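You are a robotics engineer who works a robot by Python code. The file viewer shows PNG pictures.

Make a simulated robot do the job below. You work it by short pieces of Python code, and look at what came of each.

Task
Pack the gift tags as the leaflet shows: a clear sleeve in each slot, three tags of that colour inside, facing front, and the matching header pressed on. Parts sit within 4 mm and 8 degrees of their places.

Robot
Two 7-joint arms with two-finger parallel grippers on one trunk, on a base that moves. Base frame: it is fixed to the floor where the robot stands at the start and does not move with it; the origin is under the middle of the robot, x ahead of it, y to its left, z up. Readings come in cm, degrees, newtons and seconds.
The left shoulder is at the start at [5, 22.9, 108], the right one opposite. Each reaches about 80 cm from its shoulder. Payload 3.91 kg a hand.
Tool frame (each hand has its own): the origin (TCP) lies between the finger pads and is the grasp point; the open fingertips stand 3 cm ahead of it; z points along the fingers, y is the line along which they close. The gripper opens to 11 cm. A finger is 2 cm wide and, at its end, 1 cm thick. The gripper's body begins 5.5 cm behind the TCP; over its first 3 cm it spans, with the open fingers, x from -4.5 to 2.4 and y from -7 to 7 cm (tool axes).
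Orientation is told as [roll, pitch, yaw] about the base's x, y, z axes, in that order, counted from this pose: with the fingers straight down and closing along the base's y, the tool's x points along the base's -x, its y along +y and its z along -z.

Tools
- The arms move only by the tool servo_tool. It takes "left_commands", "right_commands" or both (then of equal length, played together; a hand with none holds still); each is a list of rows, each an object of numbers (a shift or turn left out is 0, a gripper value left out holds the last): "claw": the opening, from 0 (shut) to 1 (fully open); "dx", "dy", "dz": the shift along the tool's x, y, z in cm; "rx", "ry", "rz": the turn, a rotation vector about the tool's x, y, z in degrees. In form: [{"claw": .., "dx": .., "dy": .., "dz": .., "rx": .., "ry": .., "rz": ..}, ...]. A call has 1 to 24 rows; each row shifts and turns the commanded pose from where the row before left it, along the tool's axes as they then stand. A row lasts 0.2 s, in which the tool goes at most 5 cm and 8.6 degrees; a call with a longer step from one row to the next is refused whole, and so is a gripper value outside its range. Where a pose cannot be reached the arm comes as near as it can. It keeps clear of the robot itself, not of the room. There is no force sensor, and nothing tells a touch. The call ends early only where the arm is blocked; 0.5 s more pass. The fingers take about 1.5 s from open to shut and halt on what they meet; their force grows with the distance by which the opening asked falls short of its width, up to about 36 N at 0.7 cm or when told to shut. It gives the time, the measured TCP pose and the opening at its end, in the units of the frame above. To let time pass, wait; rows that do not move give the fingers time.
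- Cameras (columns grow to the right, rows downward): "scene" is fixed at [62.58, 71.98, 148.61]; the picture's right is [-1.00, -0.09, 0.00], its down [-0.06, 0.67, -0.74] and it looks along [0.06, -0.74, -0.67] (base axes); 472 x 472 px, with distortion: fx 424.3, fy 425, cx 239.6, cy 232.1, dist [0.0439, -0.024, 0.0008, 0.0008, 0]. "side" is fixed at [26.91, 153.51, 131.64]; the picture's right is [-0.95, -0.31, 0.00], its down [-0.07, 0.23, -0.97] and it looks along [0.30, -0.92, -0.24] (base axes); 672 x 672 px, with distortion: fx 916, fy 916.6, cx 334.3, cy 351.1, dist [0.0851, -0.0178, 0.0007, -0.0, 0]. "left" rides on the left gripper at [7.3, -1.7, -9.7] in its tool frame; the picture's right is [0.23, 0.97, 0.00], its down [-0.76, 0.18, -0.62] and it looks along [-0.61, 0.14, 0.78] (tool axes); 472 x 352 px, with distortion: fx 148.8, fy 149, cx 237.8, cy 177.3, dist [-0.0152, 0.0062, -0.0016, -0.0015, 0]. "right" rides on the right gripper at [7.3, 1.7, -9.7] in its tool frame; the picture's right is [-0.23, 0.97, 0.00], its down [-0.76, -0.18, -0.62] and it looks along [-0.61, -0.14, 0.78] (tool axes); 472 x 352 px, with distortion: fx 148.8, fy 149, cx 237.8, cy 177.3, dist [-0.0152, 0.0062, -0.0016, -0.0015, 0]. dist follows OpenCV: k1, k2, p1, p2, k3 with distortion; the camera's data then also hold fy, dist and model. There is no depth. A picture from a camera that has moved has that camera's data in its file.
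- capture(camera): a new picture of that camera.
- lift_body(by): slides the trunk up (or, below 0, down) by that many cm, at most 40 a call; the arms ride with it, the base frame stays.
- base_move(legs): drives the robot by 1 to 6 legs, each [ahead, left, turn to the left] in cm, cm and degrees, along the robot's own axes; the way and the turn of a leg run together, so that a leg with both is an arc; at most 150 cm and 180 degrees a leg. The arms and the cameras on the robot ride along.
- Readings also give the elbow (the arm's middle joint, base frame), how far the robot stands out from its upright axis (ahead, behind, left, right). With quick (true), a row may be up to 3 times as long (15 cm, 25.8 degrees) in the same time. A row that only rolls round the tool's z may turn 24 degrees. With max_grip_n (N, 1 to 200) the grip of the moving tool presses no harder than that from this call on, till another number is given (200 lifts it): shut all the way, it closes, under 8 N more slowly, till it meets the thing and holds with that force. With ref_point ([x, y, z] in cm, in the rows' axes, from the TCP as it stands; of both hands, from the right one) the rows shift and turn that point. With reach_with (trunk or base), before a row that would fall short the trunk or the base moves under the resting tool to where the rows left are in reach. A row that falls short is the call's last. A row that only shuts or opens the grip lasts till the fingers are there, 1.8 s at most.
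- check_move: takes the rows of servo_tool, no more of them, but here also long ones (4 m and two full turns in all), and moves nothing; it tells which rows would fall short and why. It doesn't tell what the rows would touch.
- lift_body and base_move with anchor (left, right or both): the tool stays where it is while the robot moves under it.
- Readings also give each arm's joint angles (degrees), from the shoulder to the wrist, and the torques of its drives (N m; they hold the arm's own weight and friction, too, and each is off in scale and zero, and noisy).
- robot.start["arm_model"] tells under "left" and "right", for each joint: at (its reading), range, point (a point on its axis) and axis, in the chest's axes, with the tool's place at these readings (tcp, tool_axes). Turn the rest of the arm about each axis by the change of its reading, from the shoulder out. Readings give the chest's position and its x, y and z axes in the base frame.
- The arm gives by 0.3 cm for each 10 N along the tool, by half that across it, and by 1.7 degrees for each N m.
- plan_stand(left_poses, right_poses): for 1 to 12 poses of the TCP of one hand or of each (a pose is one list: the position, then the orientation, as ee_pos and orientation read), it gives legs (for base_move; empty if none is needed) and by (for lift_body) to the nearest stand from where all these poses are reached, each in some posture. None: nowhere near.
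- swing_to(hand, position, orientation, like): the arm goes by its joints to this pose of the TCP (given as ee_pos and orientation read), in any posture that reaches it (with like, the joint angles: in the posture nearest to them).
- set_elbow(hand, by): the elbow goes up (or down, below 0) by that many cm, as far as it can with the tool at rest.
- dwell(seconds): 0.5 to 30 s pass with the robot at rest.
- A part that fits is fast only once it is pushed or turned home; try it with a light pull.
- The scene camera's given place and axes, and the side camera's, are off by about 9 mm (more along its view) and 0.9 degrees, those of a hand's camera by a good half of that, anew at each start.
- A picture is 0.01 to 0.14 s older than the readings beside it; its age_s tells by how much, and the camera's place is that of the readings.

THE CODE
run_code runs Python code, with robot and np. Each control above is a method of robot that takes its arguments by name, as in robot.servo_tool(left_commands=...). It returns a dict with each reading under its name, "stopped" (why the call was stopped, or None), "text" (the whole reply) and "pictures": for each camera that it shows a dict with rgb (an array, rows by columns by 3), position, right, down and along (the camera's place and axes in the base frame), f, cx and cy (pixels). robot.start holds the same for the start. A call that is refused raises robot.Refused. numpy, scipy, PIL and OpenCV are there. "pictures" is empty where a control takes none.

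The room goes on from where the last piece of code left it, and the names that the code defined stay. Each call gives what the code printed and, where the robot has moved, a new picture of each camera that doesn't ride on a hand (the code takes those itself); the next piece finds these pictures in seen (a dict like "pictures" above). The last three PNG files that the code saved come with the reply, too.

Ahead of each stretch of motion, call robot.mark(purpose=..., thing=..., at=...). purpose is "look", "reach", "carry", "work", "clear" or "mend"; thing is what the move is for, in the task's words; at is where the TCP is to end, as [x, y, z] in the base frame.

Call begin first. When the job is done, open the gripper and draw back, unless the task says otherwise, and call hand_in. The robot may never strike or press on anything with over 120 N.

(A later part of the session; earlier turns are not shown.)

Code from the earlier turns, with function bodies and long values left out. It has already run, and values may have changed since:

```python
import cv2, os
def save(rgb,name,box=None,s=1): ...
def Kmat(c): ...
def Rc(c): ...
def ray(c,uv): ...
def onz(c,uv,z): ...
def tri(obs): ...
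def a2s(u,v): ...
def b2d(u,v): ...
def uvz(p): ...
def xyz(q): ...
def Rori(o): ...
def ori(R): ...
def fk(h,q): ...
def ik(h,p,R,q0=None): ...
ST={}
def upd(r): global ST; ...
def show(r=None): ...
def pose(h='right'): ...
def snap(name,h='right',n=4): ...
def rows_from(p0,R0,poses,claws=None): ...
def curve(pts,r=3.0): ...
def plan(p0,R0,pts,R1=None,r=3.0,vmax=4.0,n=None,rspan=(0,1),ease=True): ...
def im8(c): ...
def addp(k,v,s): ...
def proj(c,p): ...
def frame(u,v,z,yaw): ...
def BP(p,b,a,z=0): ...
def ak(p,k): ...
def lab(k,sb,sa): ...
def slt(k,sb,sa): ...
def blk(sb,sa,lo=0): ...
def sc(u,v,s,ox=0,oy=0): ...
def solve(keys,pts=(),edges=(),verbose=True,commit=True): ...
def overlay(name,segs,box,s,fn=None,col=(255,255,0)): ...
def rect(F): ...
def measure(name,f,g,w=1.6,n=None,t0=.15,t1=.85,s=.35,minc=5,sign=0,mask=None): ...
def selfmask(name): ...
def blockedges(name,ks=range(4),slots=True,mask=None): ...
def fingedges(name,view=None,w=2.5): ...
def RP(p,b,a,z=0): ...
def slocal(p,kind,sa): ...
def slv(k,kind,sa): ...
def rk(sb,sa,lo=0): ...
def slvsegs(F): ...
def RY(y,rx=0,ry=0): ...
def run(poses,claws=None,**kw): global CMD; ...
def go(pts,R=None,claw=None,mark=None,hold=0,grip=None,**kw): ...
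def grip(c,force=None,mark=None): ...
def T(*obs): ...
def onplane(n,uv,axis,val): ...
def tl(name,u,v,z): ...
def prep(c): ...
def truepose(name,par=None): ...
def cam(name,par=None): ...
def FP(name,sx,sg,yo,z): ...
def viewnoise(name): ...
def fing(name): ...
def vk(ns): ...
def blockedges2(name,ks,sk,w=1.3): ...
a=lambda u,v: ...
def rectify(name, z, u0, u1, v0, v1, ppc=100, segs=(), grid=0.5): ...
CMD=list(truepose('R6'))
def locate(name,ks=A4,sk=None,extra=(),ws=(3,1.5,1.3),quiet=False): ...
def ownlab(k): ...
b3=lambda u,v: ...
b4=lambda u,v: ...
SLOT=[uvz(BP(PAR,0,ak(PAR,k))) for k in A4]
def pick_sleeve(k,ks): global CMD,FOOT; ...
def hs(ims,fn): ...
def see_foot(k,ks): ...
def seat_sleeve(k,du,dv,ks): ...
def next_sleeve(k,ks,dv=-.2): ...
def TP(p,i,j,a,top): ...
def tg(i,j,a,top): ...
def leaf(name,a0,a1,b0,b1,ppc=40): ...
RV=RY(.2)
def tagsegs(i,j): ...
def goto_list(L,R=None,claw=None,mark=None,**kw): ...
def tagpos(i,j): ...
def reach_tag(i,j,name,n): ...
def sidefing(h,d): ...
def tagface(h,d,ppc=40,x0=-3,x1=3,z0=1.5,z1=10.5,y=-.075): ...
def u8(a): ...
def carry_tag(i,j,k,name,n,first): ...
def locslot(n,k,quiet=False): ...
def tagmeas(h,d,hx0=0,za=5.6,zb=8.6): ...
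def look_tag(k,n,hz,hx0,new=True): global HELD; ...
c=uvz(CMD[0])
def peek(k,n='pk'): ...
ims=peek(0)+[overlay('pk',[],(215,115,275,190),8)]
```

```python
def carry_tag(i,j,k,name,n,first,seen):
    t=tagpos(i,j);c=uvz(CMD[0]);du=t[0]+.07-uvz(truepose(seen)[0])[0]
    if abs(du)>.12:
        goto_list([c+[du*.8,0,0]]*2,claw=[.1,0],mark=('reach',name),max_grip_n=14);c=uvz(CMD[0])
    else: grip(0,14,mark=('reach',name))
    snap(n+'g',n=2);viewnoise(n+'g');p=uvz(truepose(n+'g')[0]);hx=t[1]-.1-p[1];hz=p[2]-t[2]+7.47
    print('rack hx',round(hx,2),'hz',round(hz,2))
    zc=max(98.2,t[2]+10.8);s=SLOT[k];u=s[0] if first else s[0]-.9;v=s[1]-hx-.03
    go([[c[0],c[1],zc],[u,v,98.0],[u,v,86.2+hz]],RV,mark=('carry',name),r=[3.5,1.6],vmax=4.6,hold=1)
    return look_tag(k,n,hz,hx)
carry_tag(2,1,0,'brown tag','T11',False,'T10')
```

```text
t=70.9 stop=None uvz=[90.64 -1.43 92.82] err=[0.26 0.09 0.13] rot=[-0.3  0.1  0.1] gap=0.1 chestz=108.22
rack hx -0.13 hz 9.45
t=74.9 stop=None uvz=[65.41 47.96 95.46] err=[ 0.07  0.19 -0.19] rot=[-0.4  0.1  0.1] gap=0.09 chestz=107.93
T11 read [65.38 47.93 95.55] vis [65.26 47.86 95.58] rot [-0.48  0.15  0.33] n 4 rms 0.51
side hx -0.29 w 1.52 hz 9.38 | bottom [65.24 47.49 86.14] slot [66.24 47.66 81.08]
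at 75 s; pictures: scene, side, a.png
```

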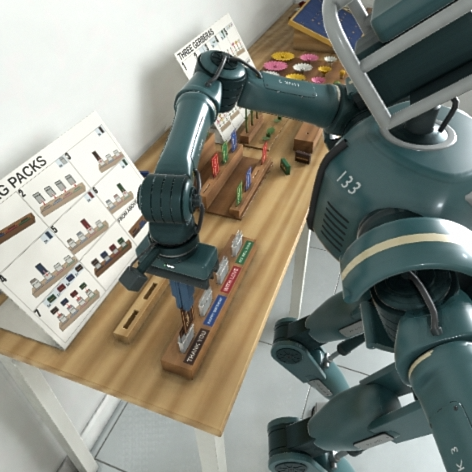

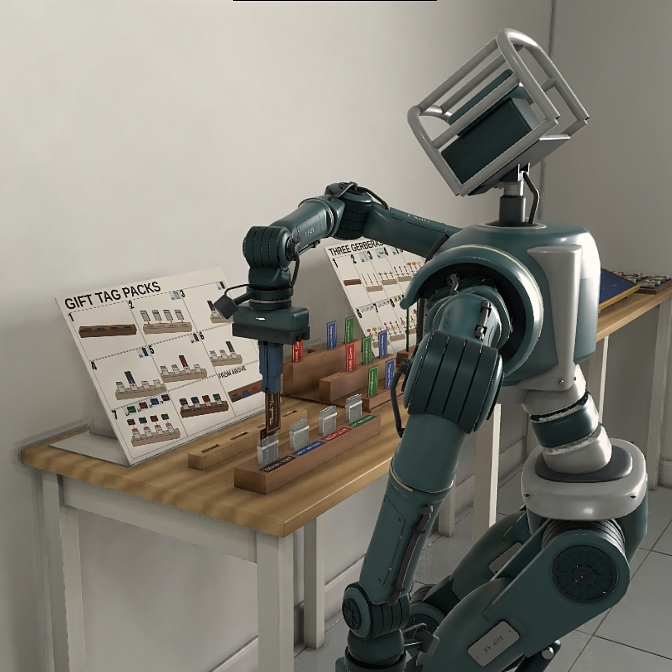

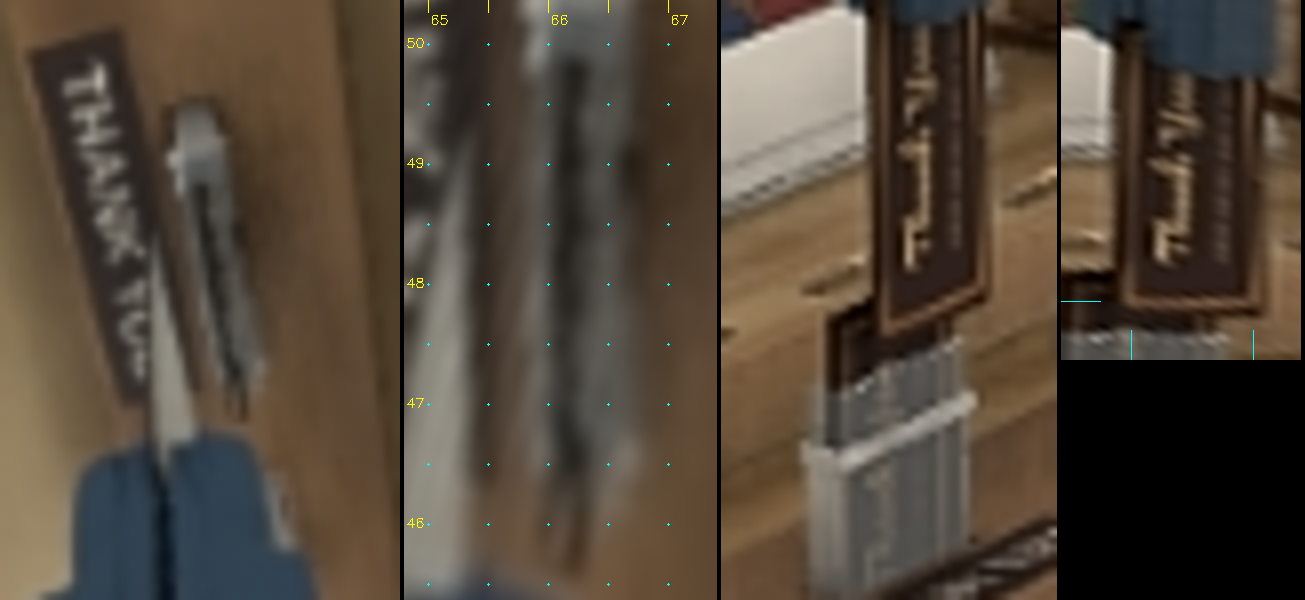

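```python
def enter_tag(k,name,n,ut,wside=.7,deep=84.45):
    H=HELD;b=H['b'].copy();b[1]+=(1-wside)*(H['hx0']-H['hx']);du=SLOT[k][0]+ut-b[0];dv=SLOT[k][1]+.01-b[1];c=uvz(CMD[0]);dz=85.85-b[2]
    print('du,dv',round(du,2),round(dv,2))
    if du>.4: L=[c+[du*.55,dv*.7,dz*.25],c+[du,dv,dz*.6],c+[du,dv,dz],c+[du,dv,dz-.55],c+[du,dv,deep-b[2]]]
    else: L=[c+[du,dv,dz*.5],c+[du,dv,dz],c+[du,dv,dz-.55],c+[du,dv,deep-b[2]]]
    goto_list(L,mark=('carry',name))
    look_tag(k,n,H['hz'],H['hx']);print(ST['right_joint torques'])
enter_tag(0,'brown tag','T12',-.09)
```

```text
du,dv 0.91 0.14
t=76.3 stop=None uvz=[66.16 48.03 93.83] err=[-0.09  0.13 -0.13] rot=[-0.3  0.2  0.1] gap=0.09 chestz=107.93
T12 read [66.18 48.05 93.82] vis [66.16 48.09 93.81] rot [-0.34  0.17  0.26] n 3 rms 0.56
side hx -0.2 w 1.5 hz 9.0 | bottom [66.13 47.83 84.36] slot [66.24 47.66 81.08]
[12.61, 2.45, 4.95, -2.18, -0.04, -0.08, 0.01]
at 76 s; pictures: scene, side, a.png
```

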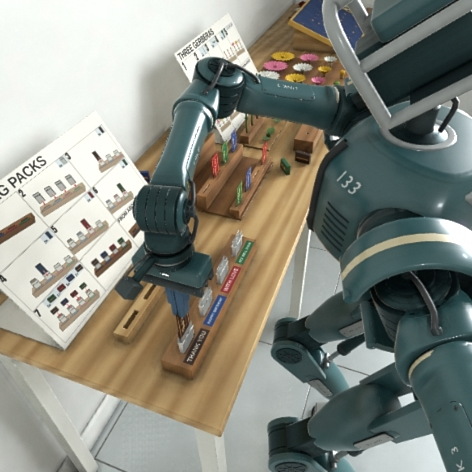

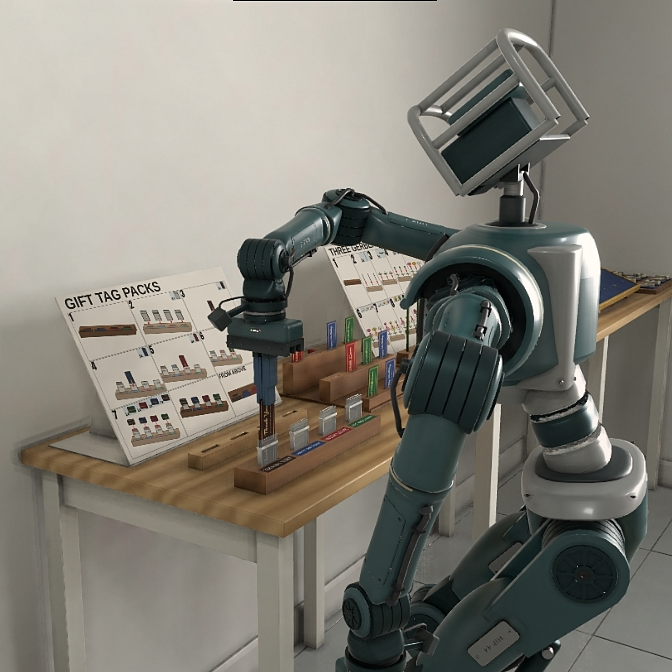

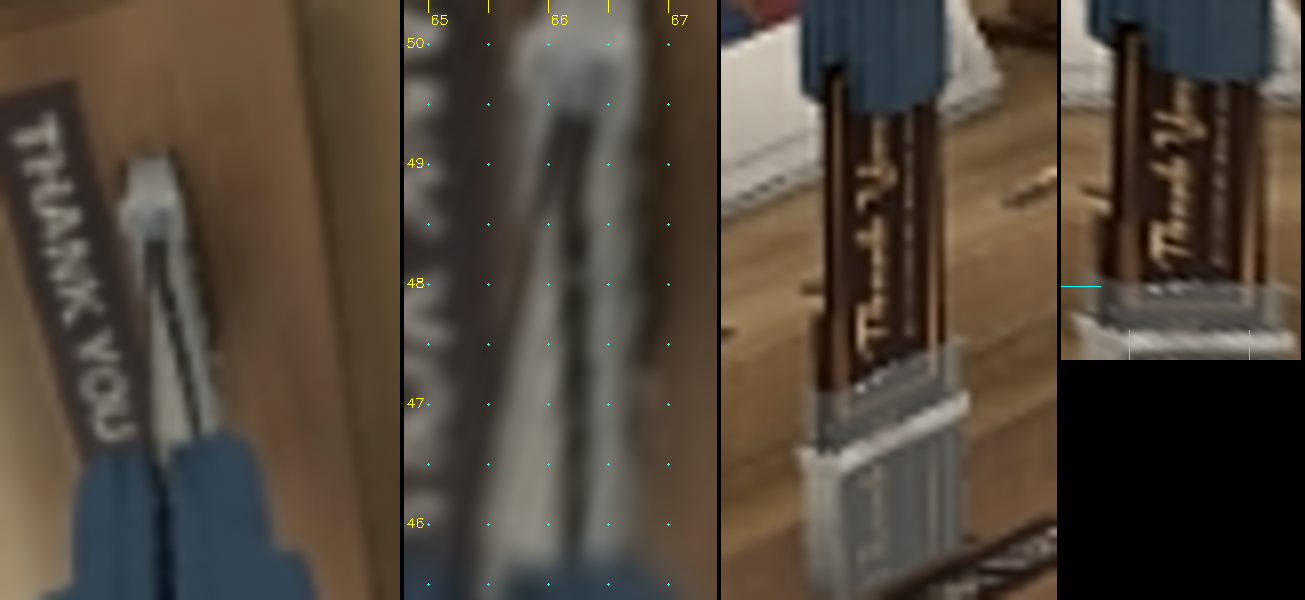

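```python
def finish_tag(k,name,first,du=0):
    H=HELD;c=uvz(CMD[0]);p=uvz(truepose(H['n'])[0]);zt=79.5+H['hz'] if first else 90.05
    go([[c[0]+du,c[1]+np.clip(SLOT[k][1]-H['b'][1],-.12,.12),c[2]+zt-p[2]]],mark=('carry',name),n=4 if first else 3)
    grip(.13,mark=('clear',name))
    hs(peek(k)+[overlay('pk',[],(215,115,275,190),8)],'c.png')
finish_tag(0,'brown tag',False,-.05)
```

```text
t=77.3 stop=None uvz=[66.14 47.94 90.04] err=[-0.06  0.16 -0.16] rot=[-0.3  0.2  0.1] gap=0.09 chestz=107.97
t=77.9 stop=None uvz=[66.14 47.94 90.04] err=[-0.06  0.16 -0.16] rot=[-0.3  0.2  0.1] gap=1.48 chestz=107.97
at 78 s; pictures: scene, side, c.png
```

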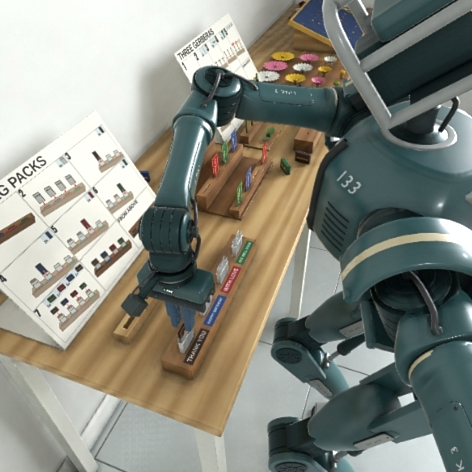

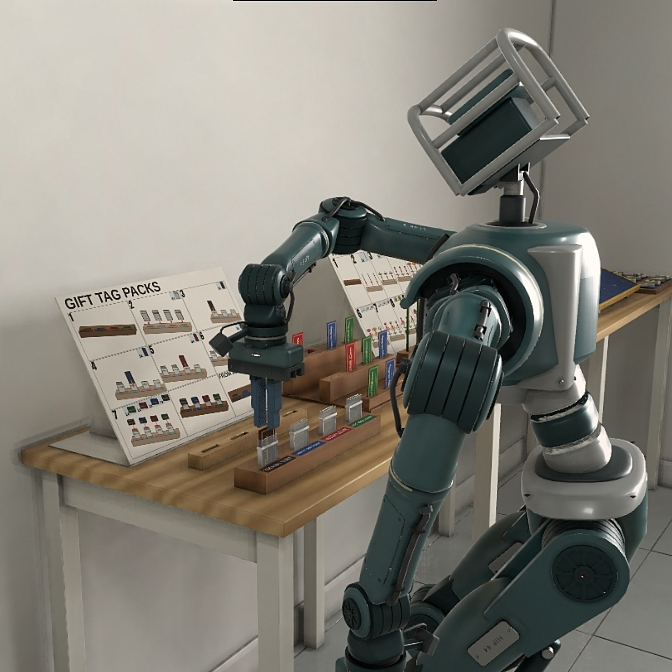

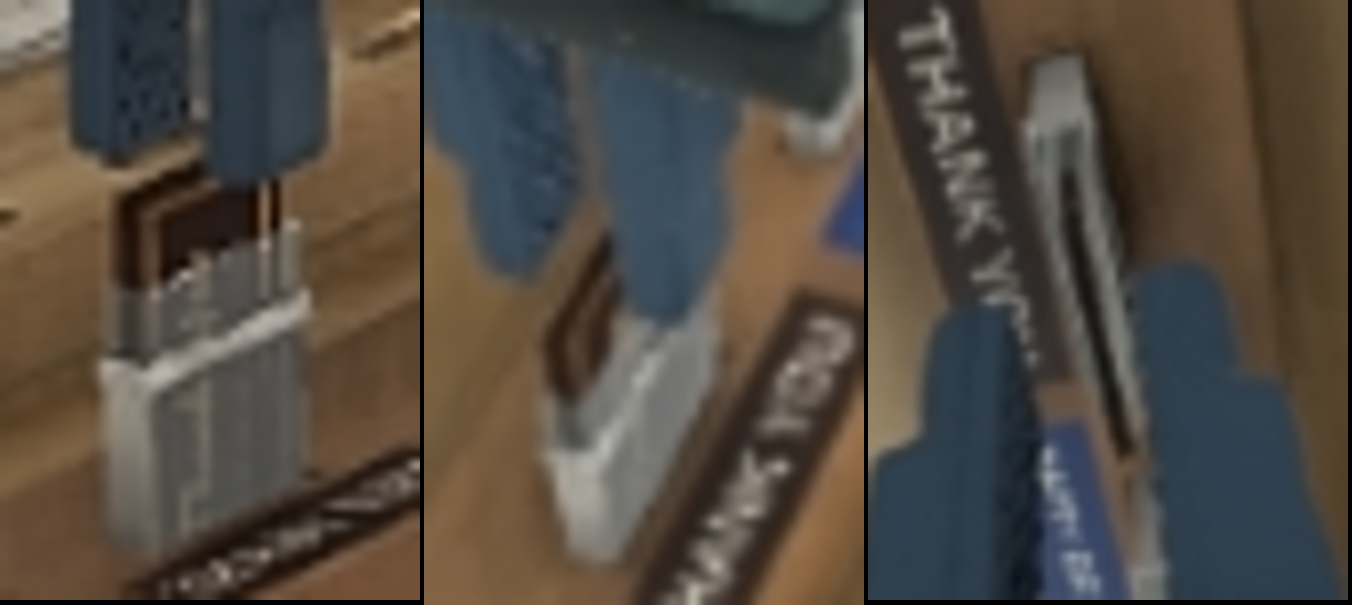

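```python
def fetch(i,j,k,name,n,first):
    im=reach_tag(i,j,name,n+'r');p=uvz(truepose(n+'r')[0]);t=tagpos(i,j)
    if ST['stopped'] or np.abs(p-t-[0,0,1.85]).max()>.45: hs([im],'b.png');print('CHECK');return
    hs([cv2.resize(im[:,300:1000],None,fx=.6,fy=.6,interpolation=cv2.INTER_AREA)],'b.png')
    carry_tag(i,j,k,name,n,first,n+'r')
fetch(0,1,1,'blue tag','B1',True)
```

```text
tag [72.3  -1.59 86.46]
t=81.5 stop=None uvz=[72.25 -1.7  88.24] err=[-0.05 -0.01 -0.07] rot=[-0.3  0.3  0.1] gap=1.94 chestz=107.98
t=86.7 stop=None uvz=[72.25 -1.69 88.27] err=[-0.05 -0.   -0.04] rot=[-0.3  0.2  0.1] gap=0.09 chestz=107.98
rack hx -0.02 hz 9.31
t=90.2 stop=None uvz=[66.14 39.25 95.4 ] err=[-0.12  0.12 -0.11] rot=[-0.3  0.2  0.1] gap=0.09 chestz=107.95
B1 read [66.13 39.26 95.46] vis [66.14 39.26 95.49] rot [-0.33  0.16  0.24] n 8 rms 0.29
side hx -0.12 w 1.56 hz 9.33 | bottom [66.12 39.09 86.19] slot [66.26 39.15 81.08]
at 90 s; pictures: scene, side, b.png, a.png
```

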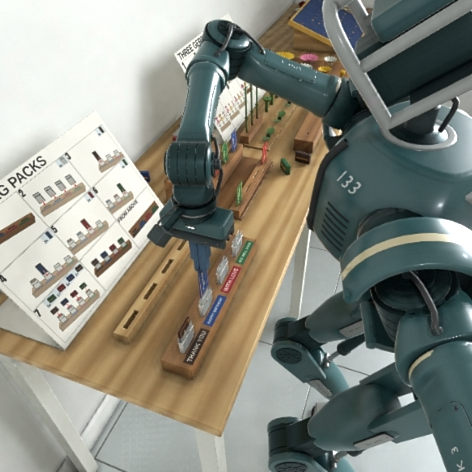

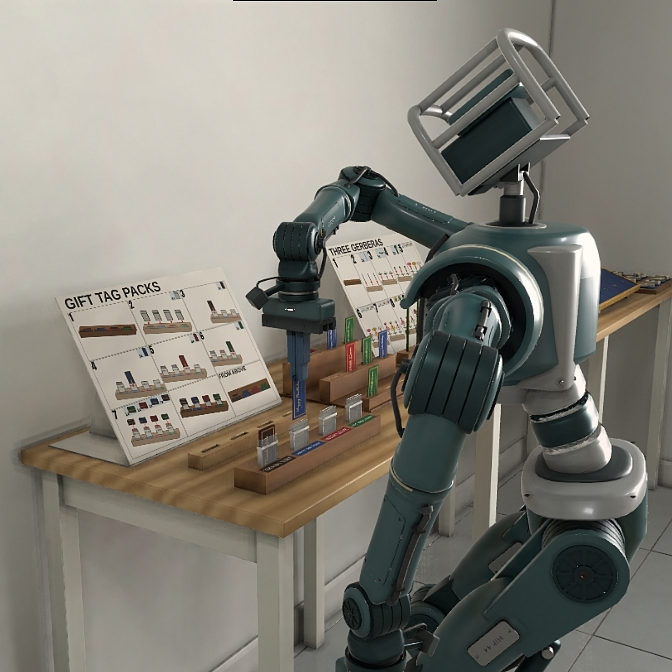

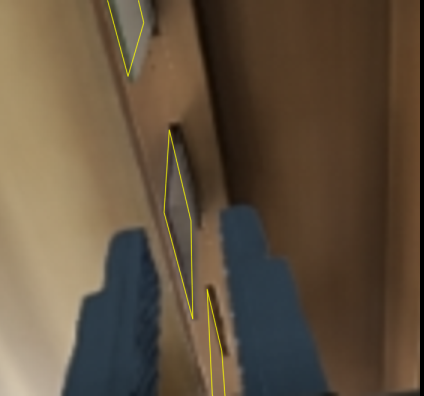

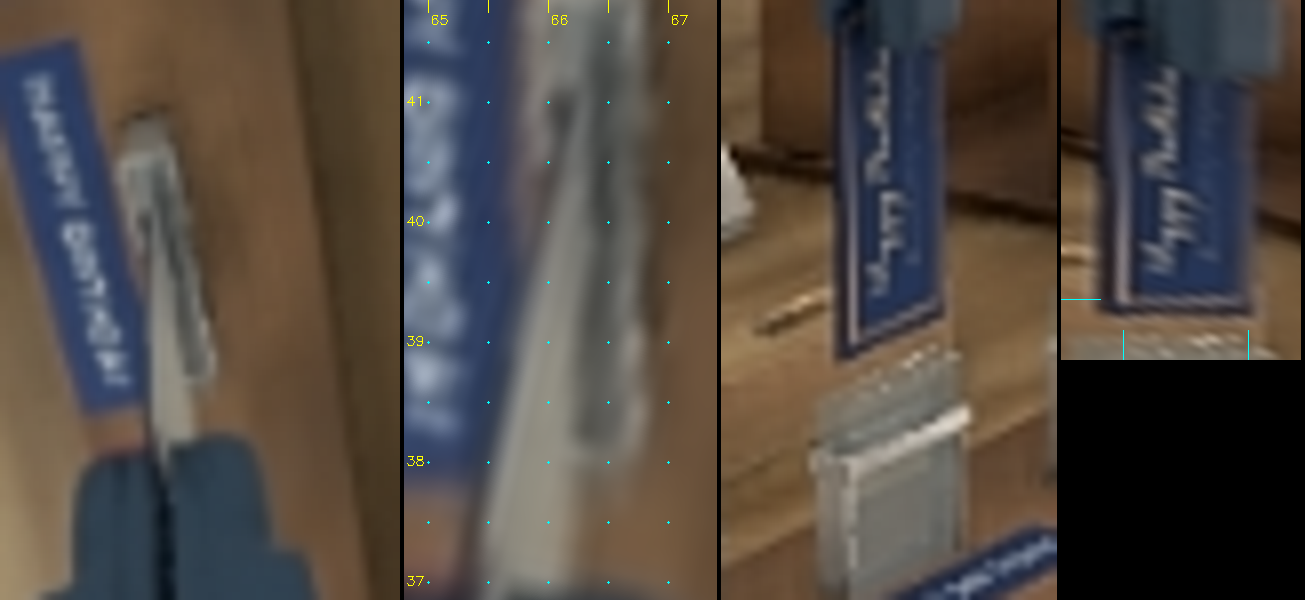

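```python
def shift_in_hand(n0,n1):
    a=tagface(n0,'D'+n0)[0]@[.3,.59,.11];b=tagface(n1,'D'+n1)[0]@[.3,.59,.11]
    x0=int((3-HELD['hx']-1.1)*40);tpl=a[130:235,x0:x0+80].astype(np.float32);m=cv2.matchTemplate(b[90:255,x0-20:x0+100].astype(np.float32),tpl,cv2.TM_CCOEFF_NORMED)
    i,j=np.unravel_index(m.argmax(),m.shape);return (i-40)/40,-(j-20)/40,float(m.max())
def insert(k,name,n,nth,wside=.6):
    n0=HELD['n'];z0=uvz(truepose(n0)[0])[2]-uvz(CMD[0])[2]
    enter_tag(k,name,n,[0,-.05,-.08][nth],wside)
    lag=uvz(truepose(n)[0])[2]-uvz(CMD[0])[2]-z0;s=shift_in_hand(n0,n);print('lag',round(lag,2),'slip',np.round(s,2))
    if lag>.28 or abs(s[0])>.2 or abs(s[1])>.28 or s[2]<.5 or ST['stopped']: print('NOT IN?');return False
    os.replace('a.png','d.png')
    finish_tag(k,name,nth==0,[.12,.05,-.04][nth]);return True
if insert(1,'blue tag','B1e',0,.3): fetch(1,3,1,'blue tag','B2',False)
```

```text
du,dv 0.14 -0.0
t=91.5 stop=None uvz=[66.34 39.22 93.79] err=[-0.07  0.09  0.02] rot=[-0.3  0.2  0.1] gap=0.09 chestz=107.88
B1e read [66.35 39.25 93.8 ] vis [66.29 39.28 93.77] rot [-0.31  0.14  0.28] n 7 rms 0.59
side hx -0.09 w 1.56 hz 9.05 | bottom [66.27 39.14 84.47] slot [66.26 39.15 81.08]
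[11.81, 1.69, 4.89, -2.51, -0.07, -0.05, -0.03]
lag 0.02 slip [0.08 0.05 0.92]
t=92.7 stop=None uvz=[66.51 39.35 88.76] err=[-0.01  0.21 -0.04] rot=[-0.3  0.2  0.1] gap=0.09 chestz=107.88
t=93.2 stop=None uvz=[66.51 39.35 88.75] err=[-0.01  0.21 -0.05] rot=[-0.3  0.2  0.1] gap=1.46 chestz=107.9
tag [ 81.44 -15.03  88.65]
t=97.3 stop=None uvz=[ 81.59 -15.05  90.68] err=[0.16 0.08 0.18] rot=[-0.3  0.3  0.1] gap=1.98 chestz=108.04
t=102.5 stop=None uvz=[ 81.59 -15.05  90.69] err=[0.16 0.08 0.19] rot=[-0.3  0.2  0.1] gap=0.06 chestz=108.04
rack hx -0.05 hz 9.6
t=106.7 stop=None uvz=[65.41 39.12 95.6 ] err=[ 0.05 -0.05 -0.2 ] rot=[-0.3  0.3  0.1] gap=0.06 chestz=108.02
B2 read [65.45 39.19 95.62] vis [65.44 39.19 95.66] rot [-0.32  0.27  0.23] n 9 rms 0.55
side hx -0.16 w 1.56 hz 9.53 | bottom [65.4  38.97 86.07] slot [66.26 39.15 81.08]
at 107 s; pictures: scene, side, c.png, b.png, a.png
```

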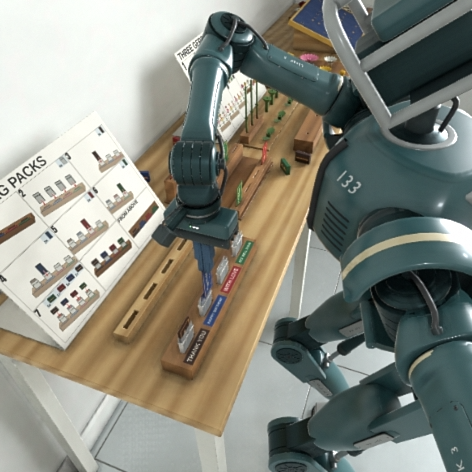

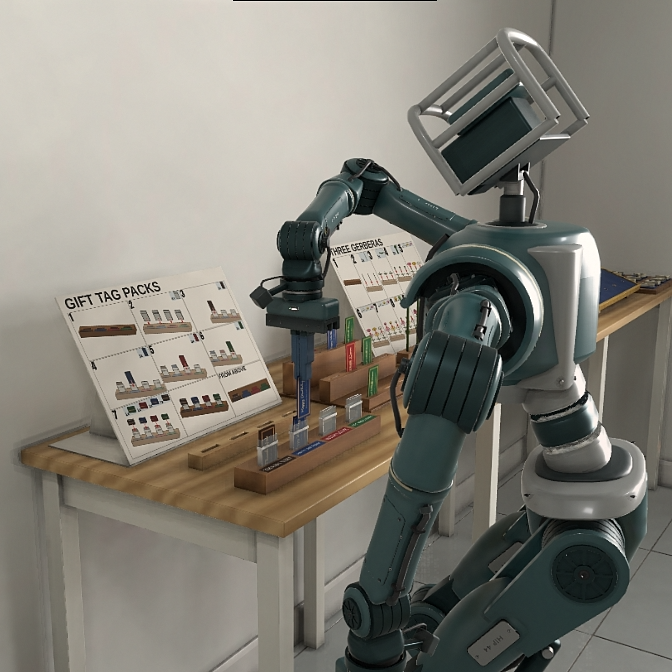

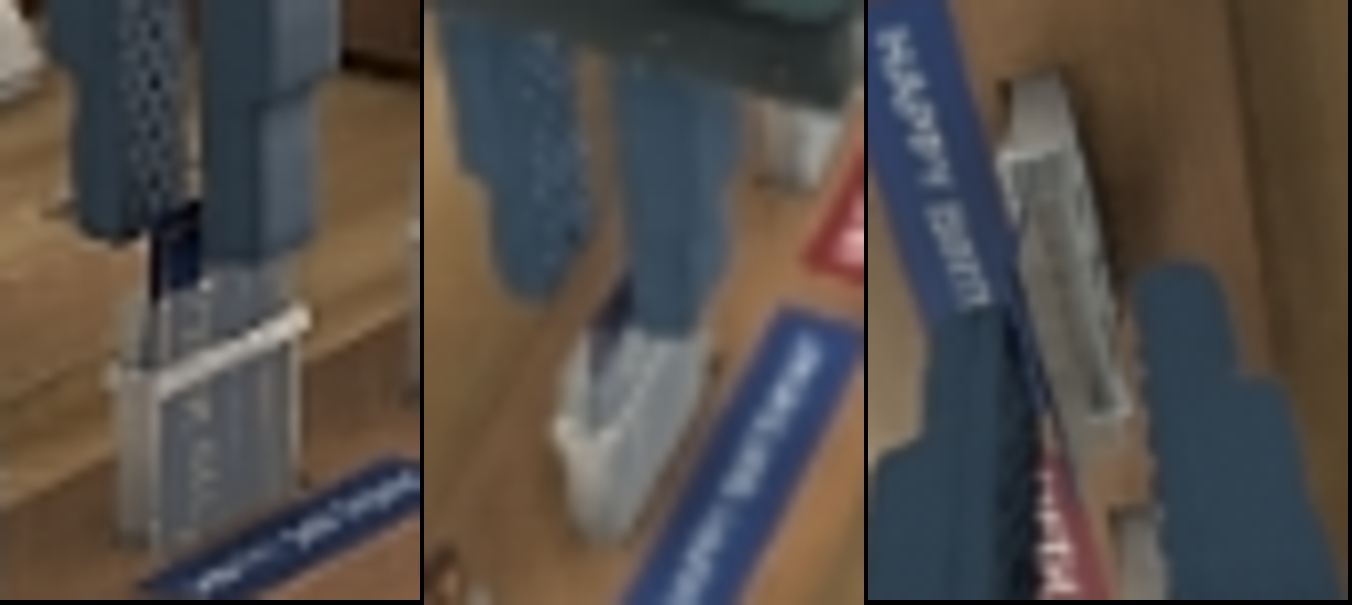

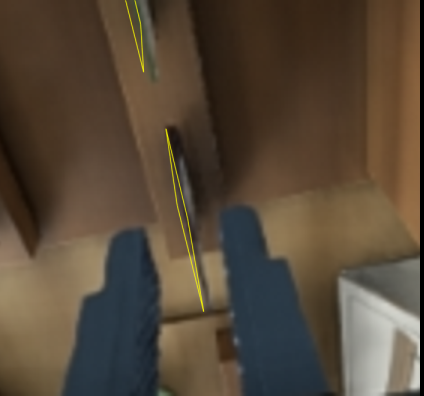

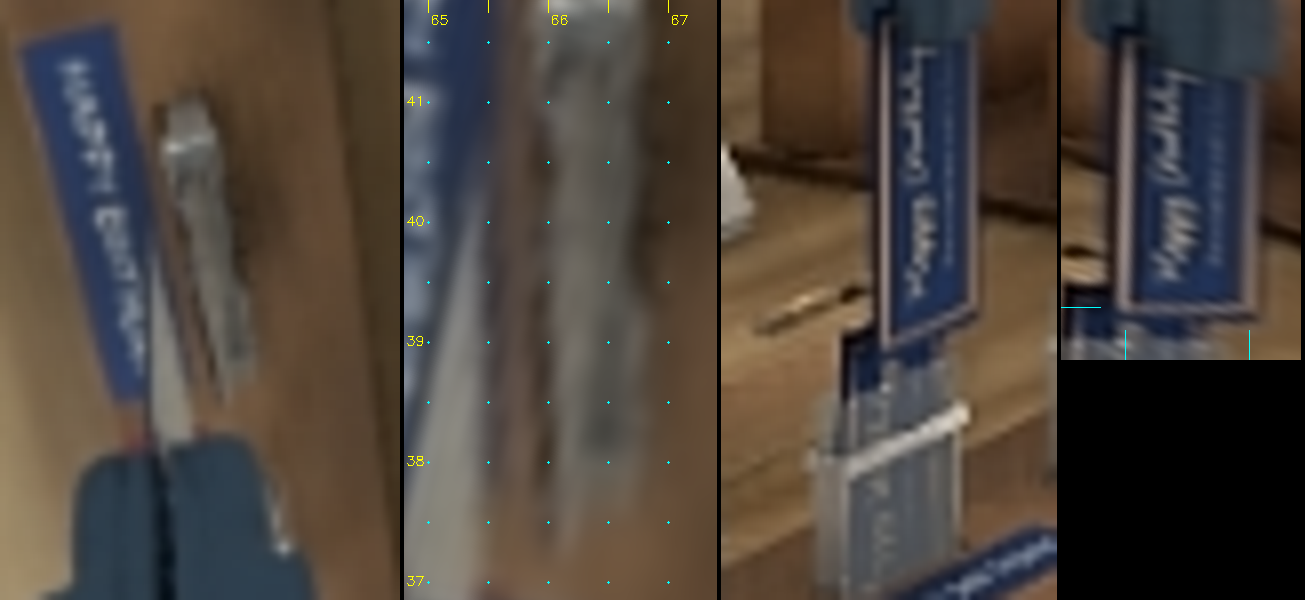

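```python
if insert(1,'blue tag','B2e',1,.4): fetch(2,2,1,'blue tag','B3',False)
```

```text
du,dv 0.81 0.12
t=108.1 stop=None uvz=[66.19 39.34 94.25] err=[0.02 0.05 0.07] rot=[-0.3  0.2  0.1] gap=0.06 chestz=107.97
B2e read [66.22 39.4  94.21] vis [66.2  39.42 94.2 ] rot [-0.31  0.15  0.29] n 7 rms 0.59
side hx -0.08 w 1.56 hz 9.48 | bottom [66.18 39.28 84.6 ] slot [66.26 39.15 81.08]
[11.56, 2.53, 4.81, -2.32, -0.06, -0.13, 0.03]
lag 0.15 slip [0.02 0.05 0.89]
t=109.1 stop=None uvz=[66.07 39.21 89.87] err=[-0.15  0.04 -0.17] rot=[-0.3  0.3  0.1] gap=0.06 chestz=107.97
t=109.7 stop=None uvz=[66.08 39.2  89.87] err=[-0.14  0.03 -0.17] rot=[-0.3  0.3  0.1] gap=1.47 chestz=107.97
tag [90.44 -8.18 90.84]
t=113.6 stop=None uvz=[90.62 -8.17 92.79] err=[0.18 0.11 0.1 ] rot=[-0.3  0.3  0.1] gap=1.96 chestz=108.07
t=114.7 stop=None uvz=[90.61 -8.18 92.8 ] err=[0.17 0.1  0.11] rot=[-0.3  0.2  0.1] gap=0.04 chestz=108.07
rack hx -0.14 hz 9.42
t=118.9 stop=None uvz=[65.45 39.32 95.5 ] err=[ 0.09  0.06 -0.12] rot=[-0.3  0.2  0.1] gap=0.03 chestz=108.11
B3 read [65.46 39.32 95.5 ] vis [65.41 39.29 95.51] rot [-0.38  0.16  0.26] n 9 rms 0.61
side hx -0.46 w 1.56 hz 9.43 | bottom [65.39 38.76 86.09] slot [66.26 39.15 81.08]
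at 119 s; pictures: scene, side, c.png, b.png, a.png
```

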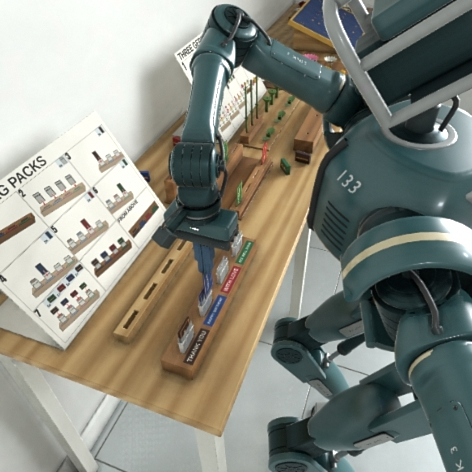

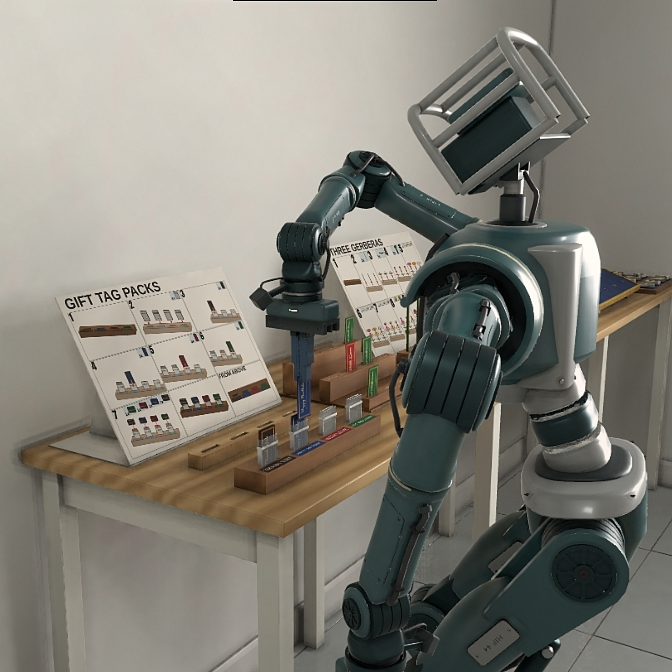

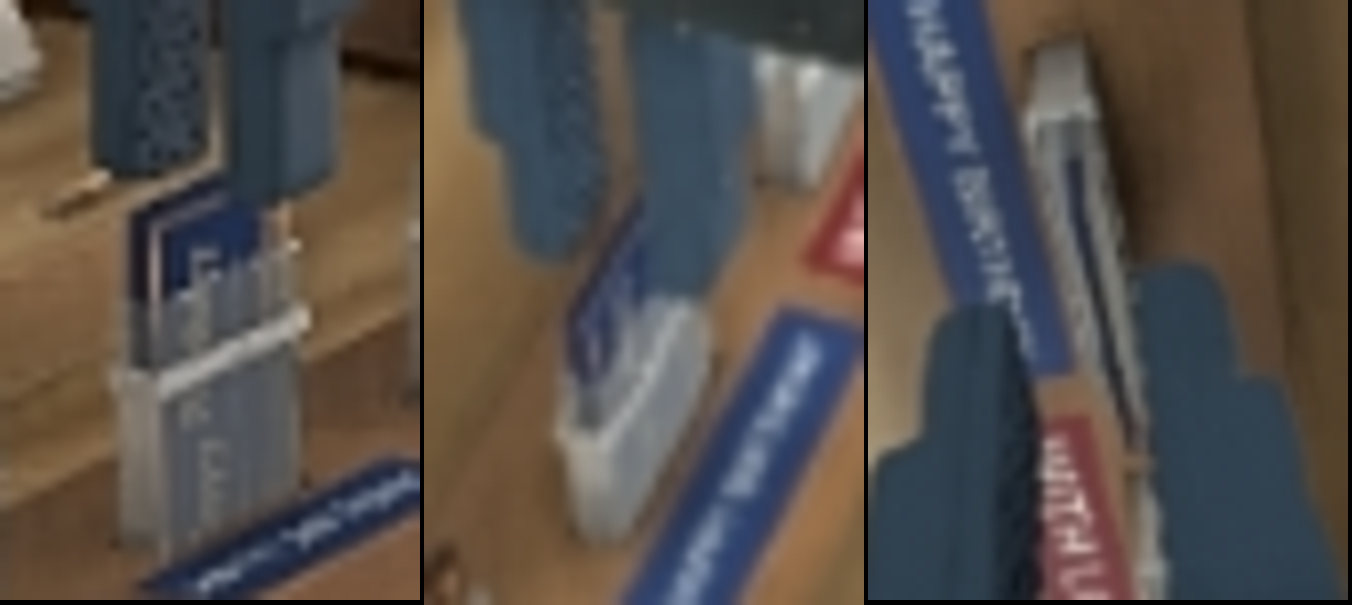

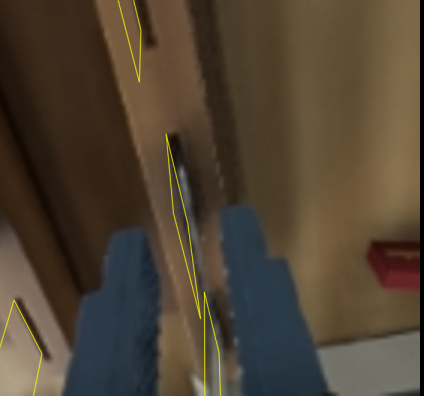

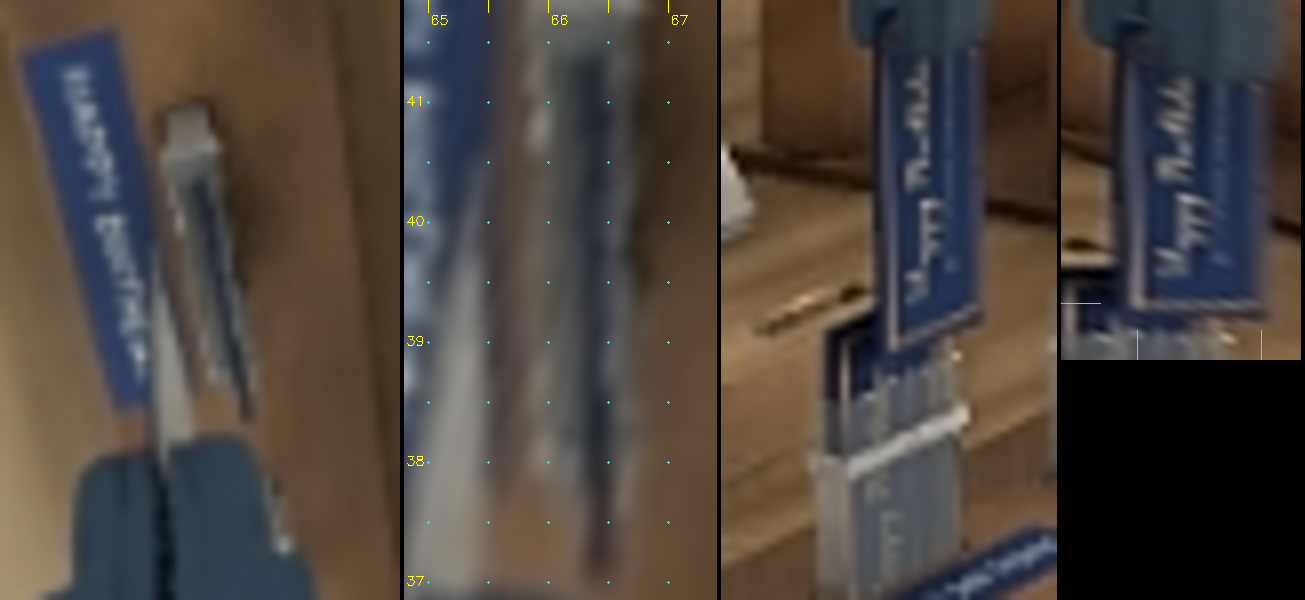

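```python
if insert(1,'blue tag','B3e',2,.6): fetch(1,1,2,'red tag','Rd1',True)
```

```text
du,dv 0.79 0.27
t=120.3 stop=None uvz=[66.2  39.74 93.93] err=[ 0.05  0.21 -0.04] rot=[-0.3  0.2  0.1] gap=0.03 chestz=108.11
B3e read [66.17 39.67 93.92] vis [66.14 39.66 93.9 ] rot [-0.29  0.16  0.29] n 7 rms 0.43
side hx -0.26 w 1.56 hz 9.08 | bottom [66.12 39.35 84.48] slot [66.26 39.15 81.08]
[12.44, 3.23, 4.97, -2.25, 0.04, -0.01, -0.02]
lag 0.03 slip [-0.02  0.02  0.86]
t=121.3 stop=None uvz=[66.21 39.51 90.08] err=[ 0.1   0.1  -0.05] rot=[-0.3  0.3  0.1] gap=0.03 chestz=108.11
t=121.9 stop=None uvz=[66.19 39.52 90.09] err=[ 0.08  0.1  -0.04] rot=[-0.3  0.3  0.1] gap=1.44 chestz=108.1
tag [81.34 -1.49 88.65]
t=125.2 stop=None uvz=[81.52 -1.46 90.64] err=[0.17 0.12 0.14] rot=[-0.3  0.3  0.1] gap=1.94 chestz=108.06
t=126.4 stop=None uvz=[81.51 -1.48 90.65] err=[0.17 0.1  0.15] rot=[-0.4  0.2  0.2] gap=0.02 chestz=108.06
rack hx -0.1 hz 9.42
t=129.6 stop=None uvz=[66.27 30.83 95.56] err=[-0.01  0.13 -0.06] rot=[-0.4  0.2  0.2] gap=0.02 chestz=107.93
Rd1 read [66.29 30.81 95.6 ] vis [66.25 30.84 95.58] rot [-0.42  0.14  0.34] n 8 rms 0.37
side hx -0.32 w 1.56 hz 9.4 | bottom [66.23 30.45 86.16] slot [66.28 30.63 81.08]
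at 130 s; pictures: scene, side, c.png, b.png, a.png
```

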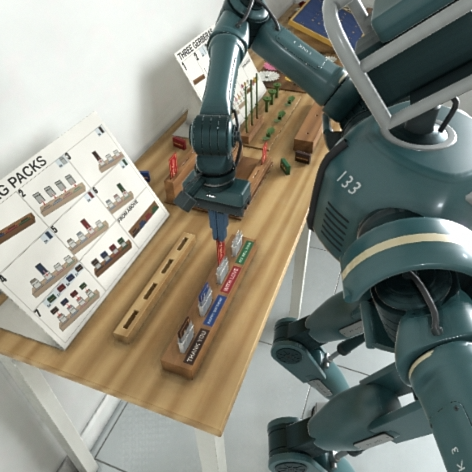

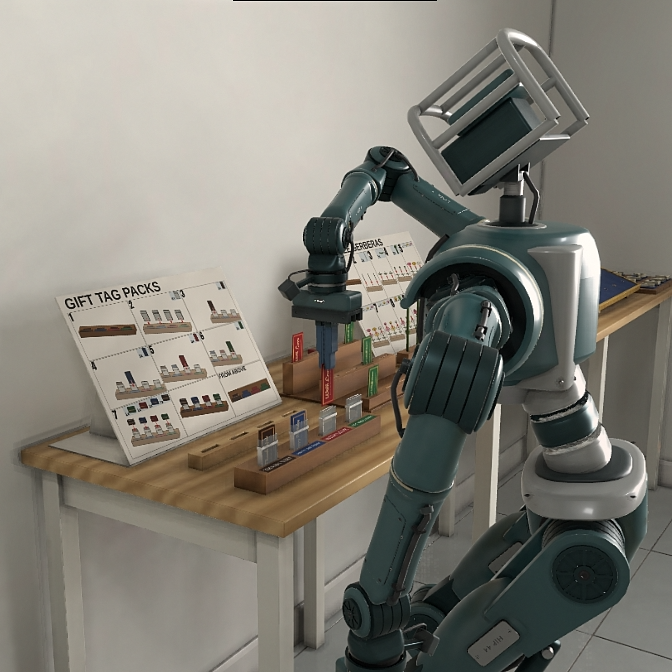

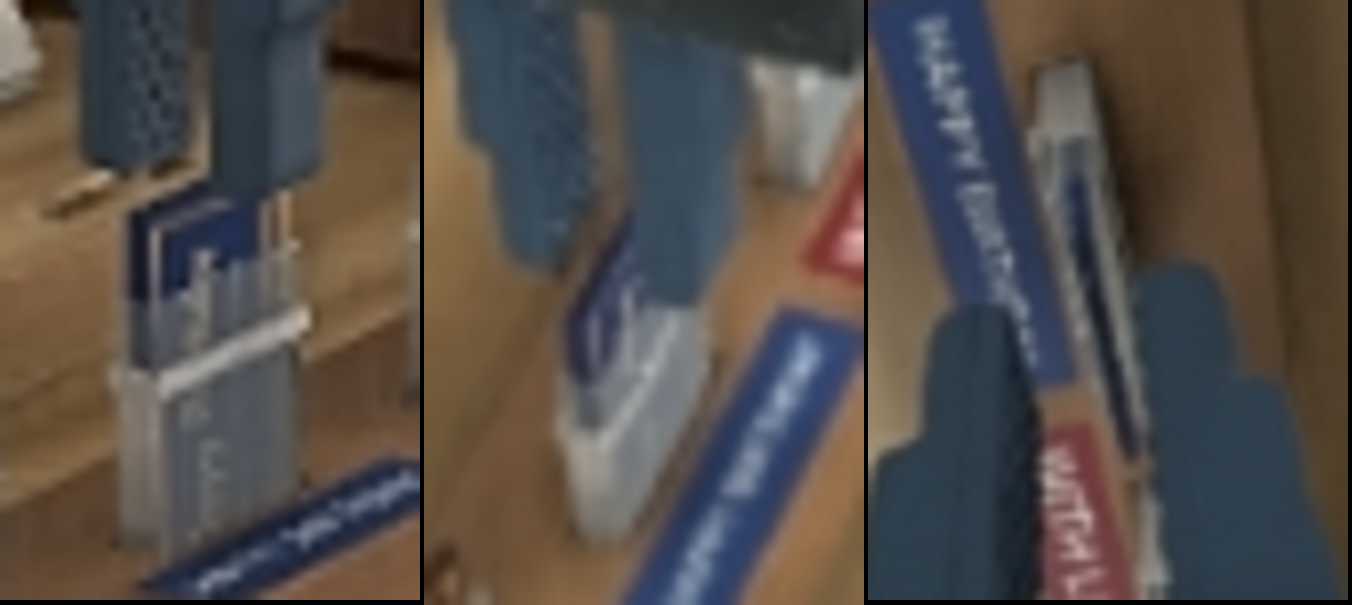

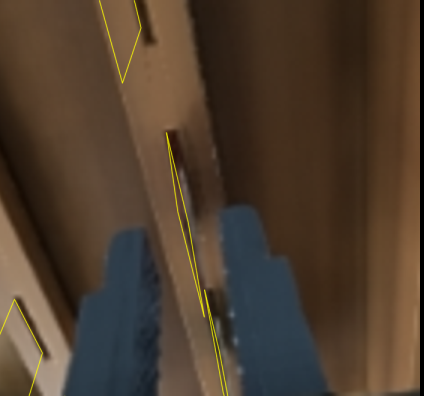

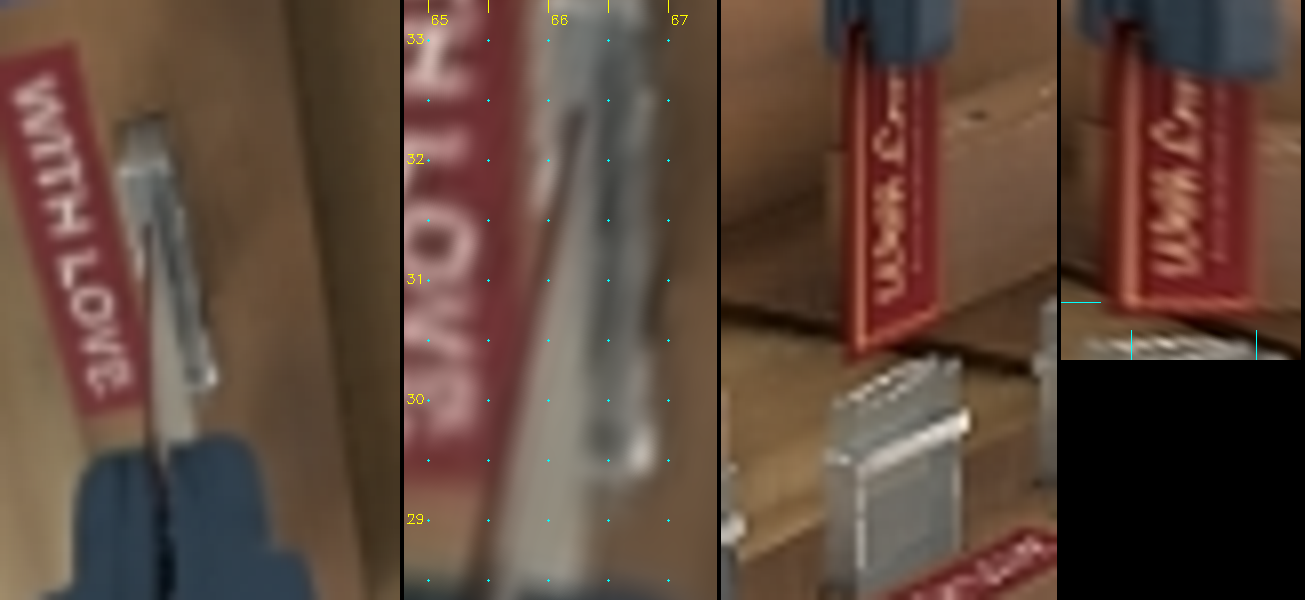

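```python
if insert(2,'red tag','Rd1e',0,.15): fetch(2,0,2,'red tag','Rd2',False)
print(ST['right_joint angles'],uvz(ST['right_elbow']))
```

```text
du,dv 0.05 0.0
t=130.8 stop=None uvz=[66.51 30.77 93.68] err=[ 0.18  0.07 -0.23] rot=[-0.4  0.2  0.2] gap=0.02 chestz=107.93
Rd1e read [66.4  30.77 93.8 ] vis [66.37 30.77 93.82] rot [-0.43  0.19  0.37] n 7 rms 0.42
side hx -0.12 w 1.56 hz 9.1 | bottom [66.34 30.58 84.39] slot [66.28 30.63 81.08]
[11.01, 0.87, 4.44, -2.22, -0.06, -0.12, 0.07]
lag -0.05 slip [-0.05 -0.08  0.77]
t=131.9 stop=None uvz=[66.64 30.89 88.96] err=[ 0.19  0.14 -0.06] rot=[-0.4  0.2  0.2] gap=0.02 chestz=107.96
t=132.5 stop=None uvz=[66.64 30.84 88.97] err=[ 0.19  0.08 -0.05] rot=[-0.4  0.2  0.2] gap=1.45 chestz=107.96
tag [90.34  5.35 90.84]
t=135.5 stop=None uvz=[90.49  5.44 92.61] err=[ 0.15  0.19 -0.08] rot=[-0.4  0.2  0.2] gap=1.98 chestz=108.06
t=136.4 stop=None uvz=[90.49  5.44 92.63] err=[ 0.15  0.19 -0.06] rot=[-0.4  0.2  0.2] gap=0.08 chestz=108.06
rack hx -0.19 hz 9.25
t=139.7 stop=None uvz=[65.4  30.93 95.52] err=[0.02 0.13 0.07] rot=[-0.4  0.2  0.2] gap=0.09 chestz=107.92
Rd2 read [65.43 30.89 95.55] vis [65.4  30.89 95.54] rot [-0.43  0.2   0.33] n 8 rms 0.5
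side hx -0.31 w 1.56 hz 9.25 | bottom [65.37 30.5  86.29] slot [66.28 30.63 81.08]
[124.4, 17.7, -109.6, 118.8, -63.2, 69.2, 15.0] [ 71.14   3.12 124.67]
at 140 s; pictures: scene, side, c.png, b.png, a.png
```

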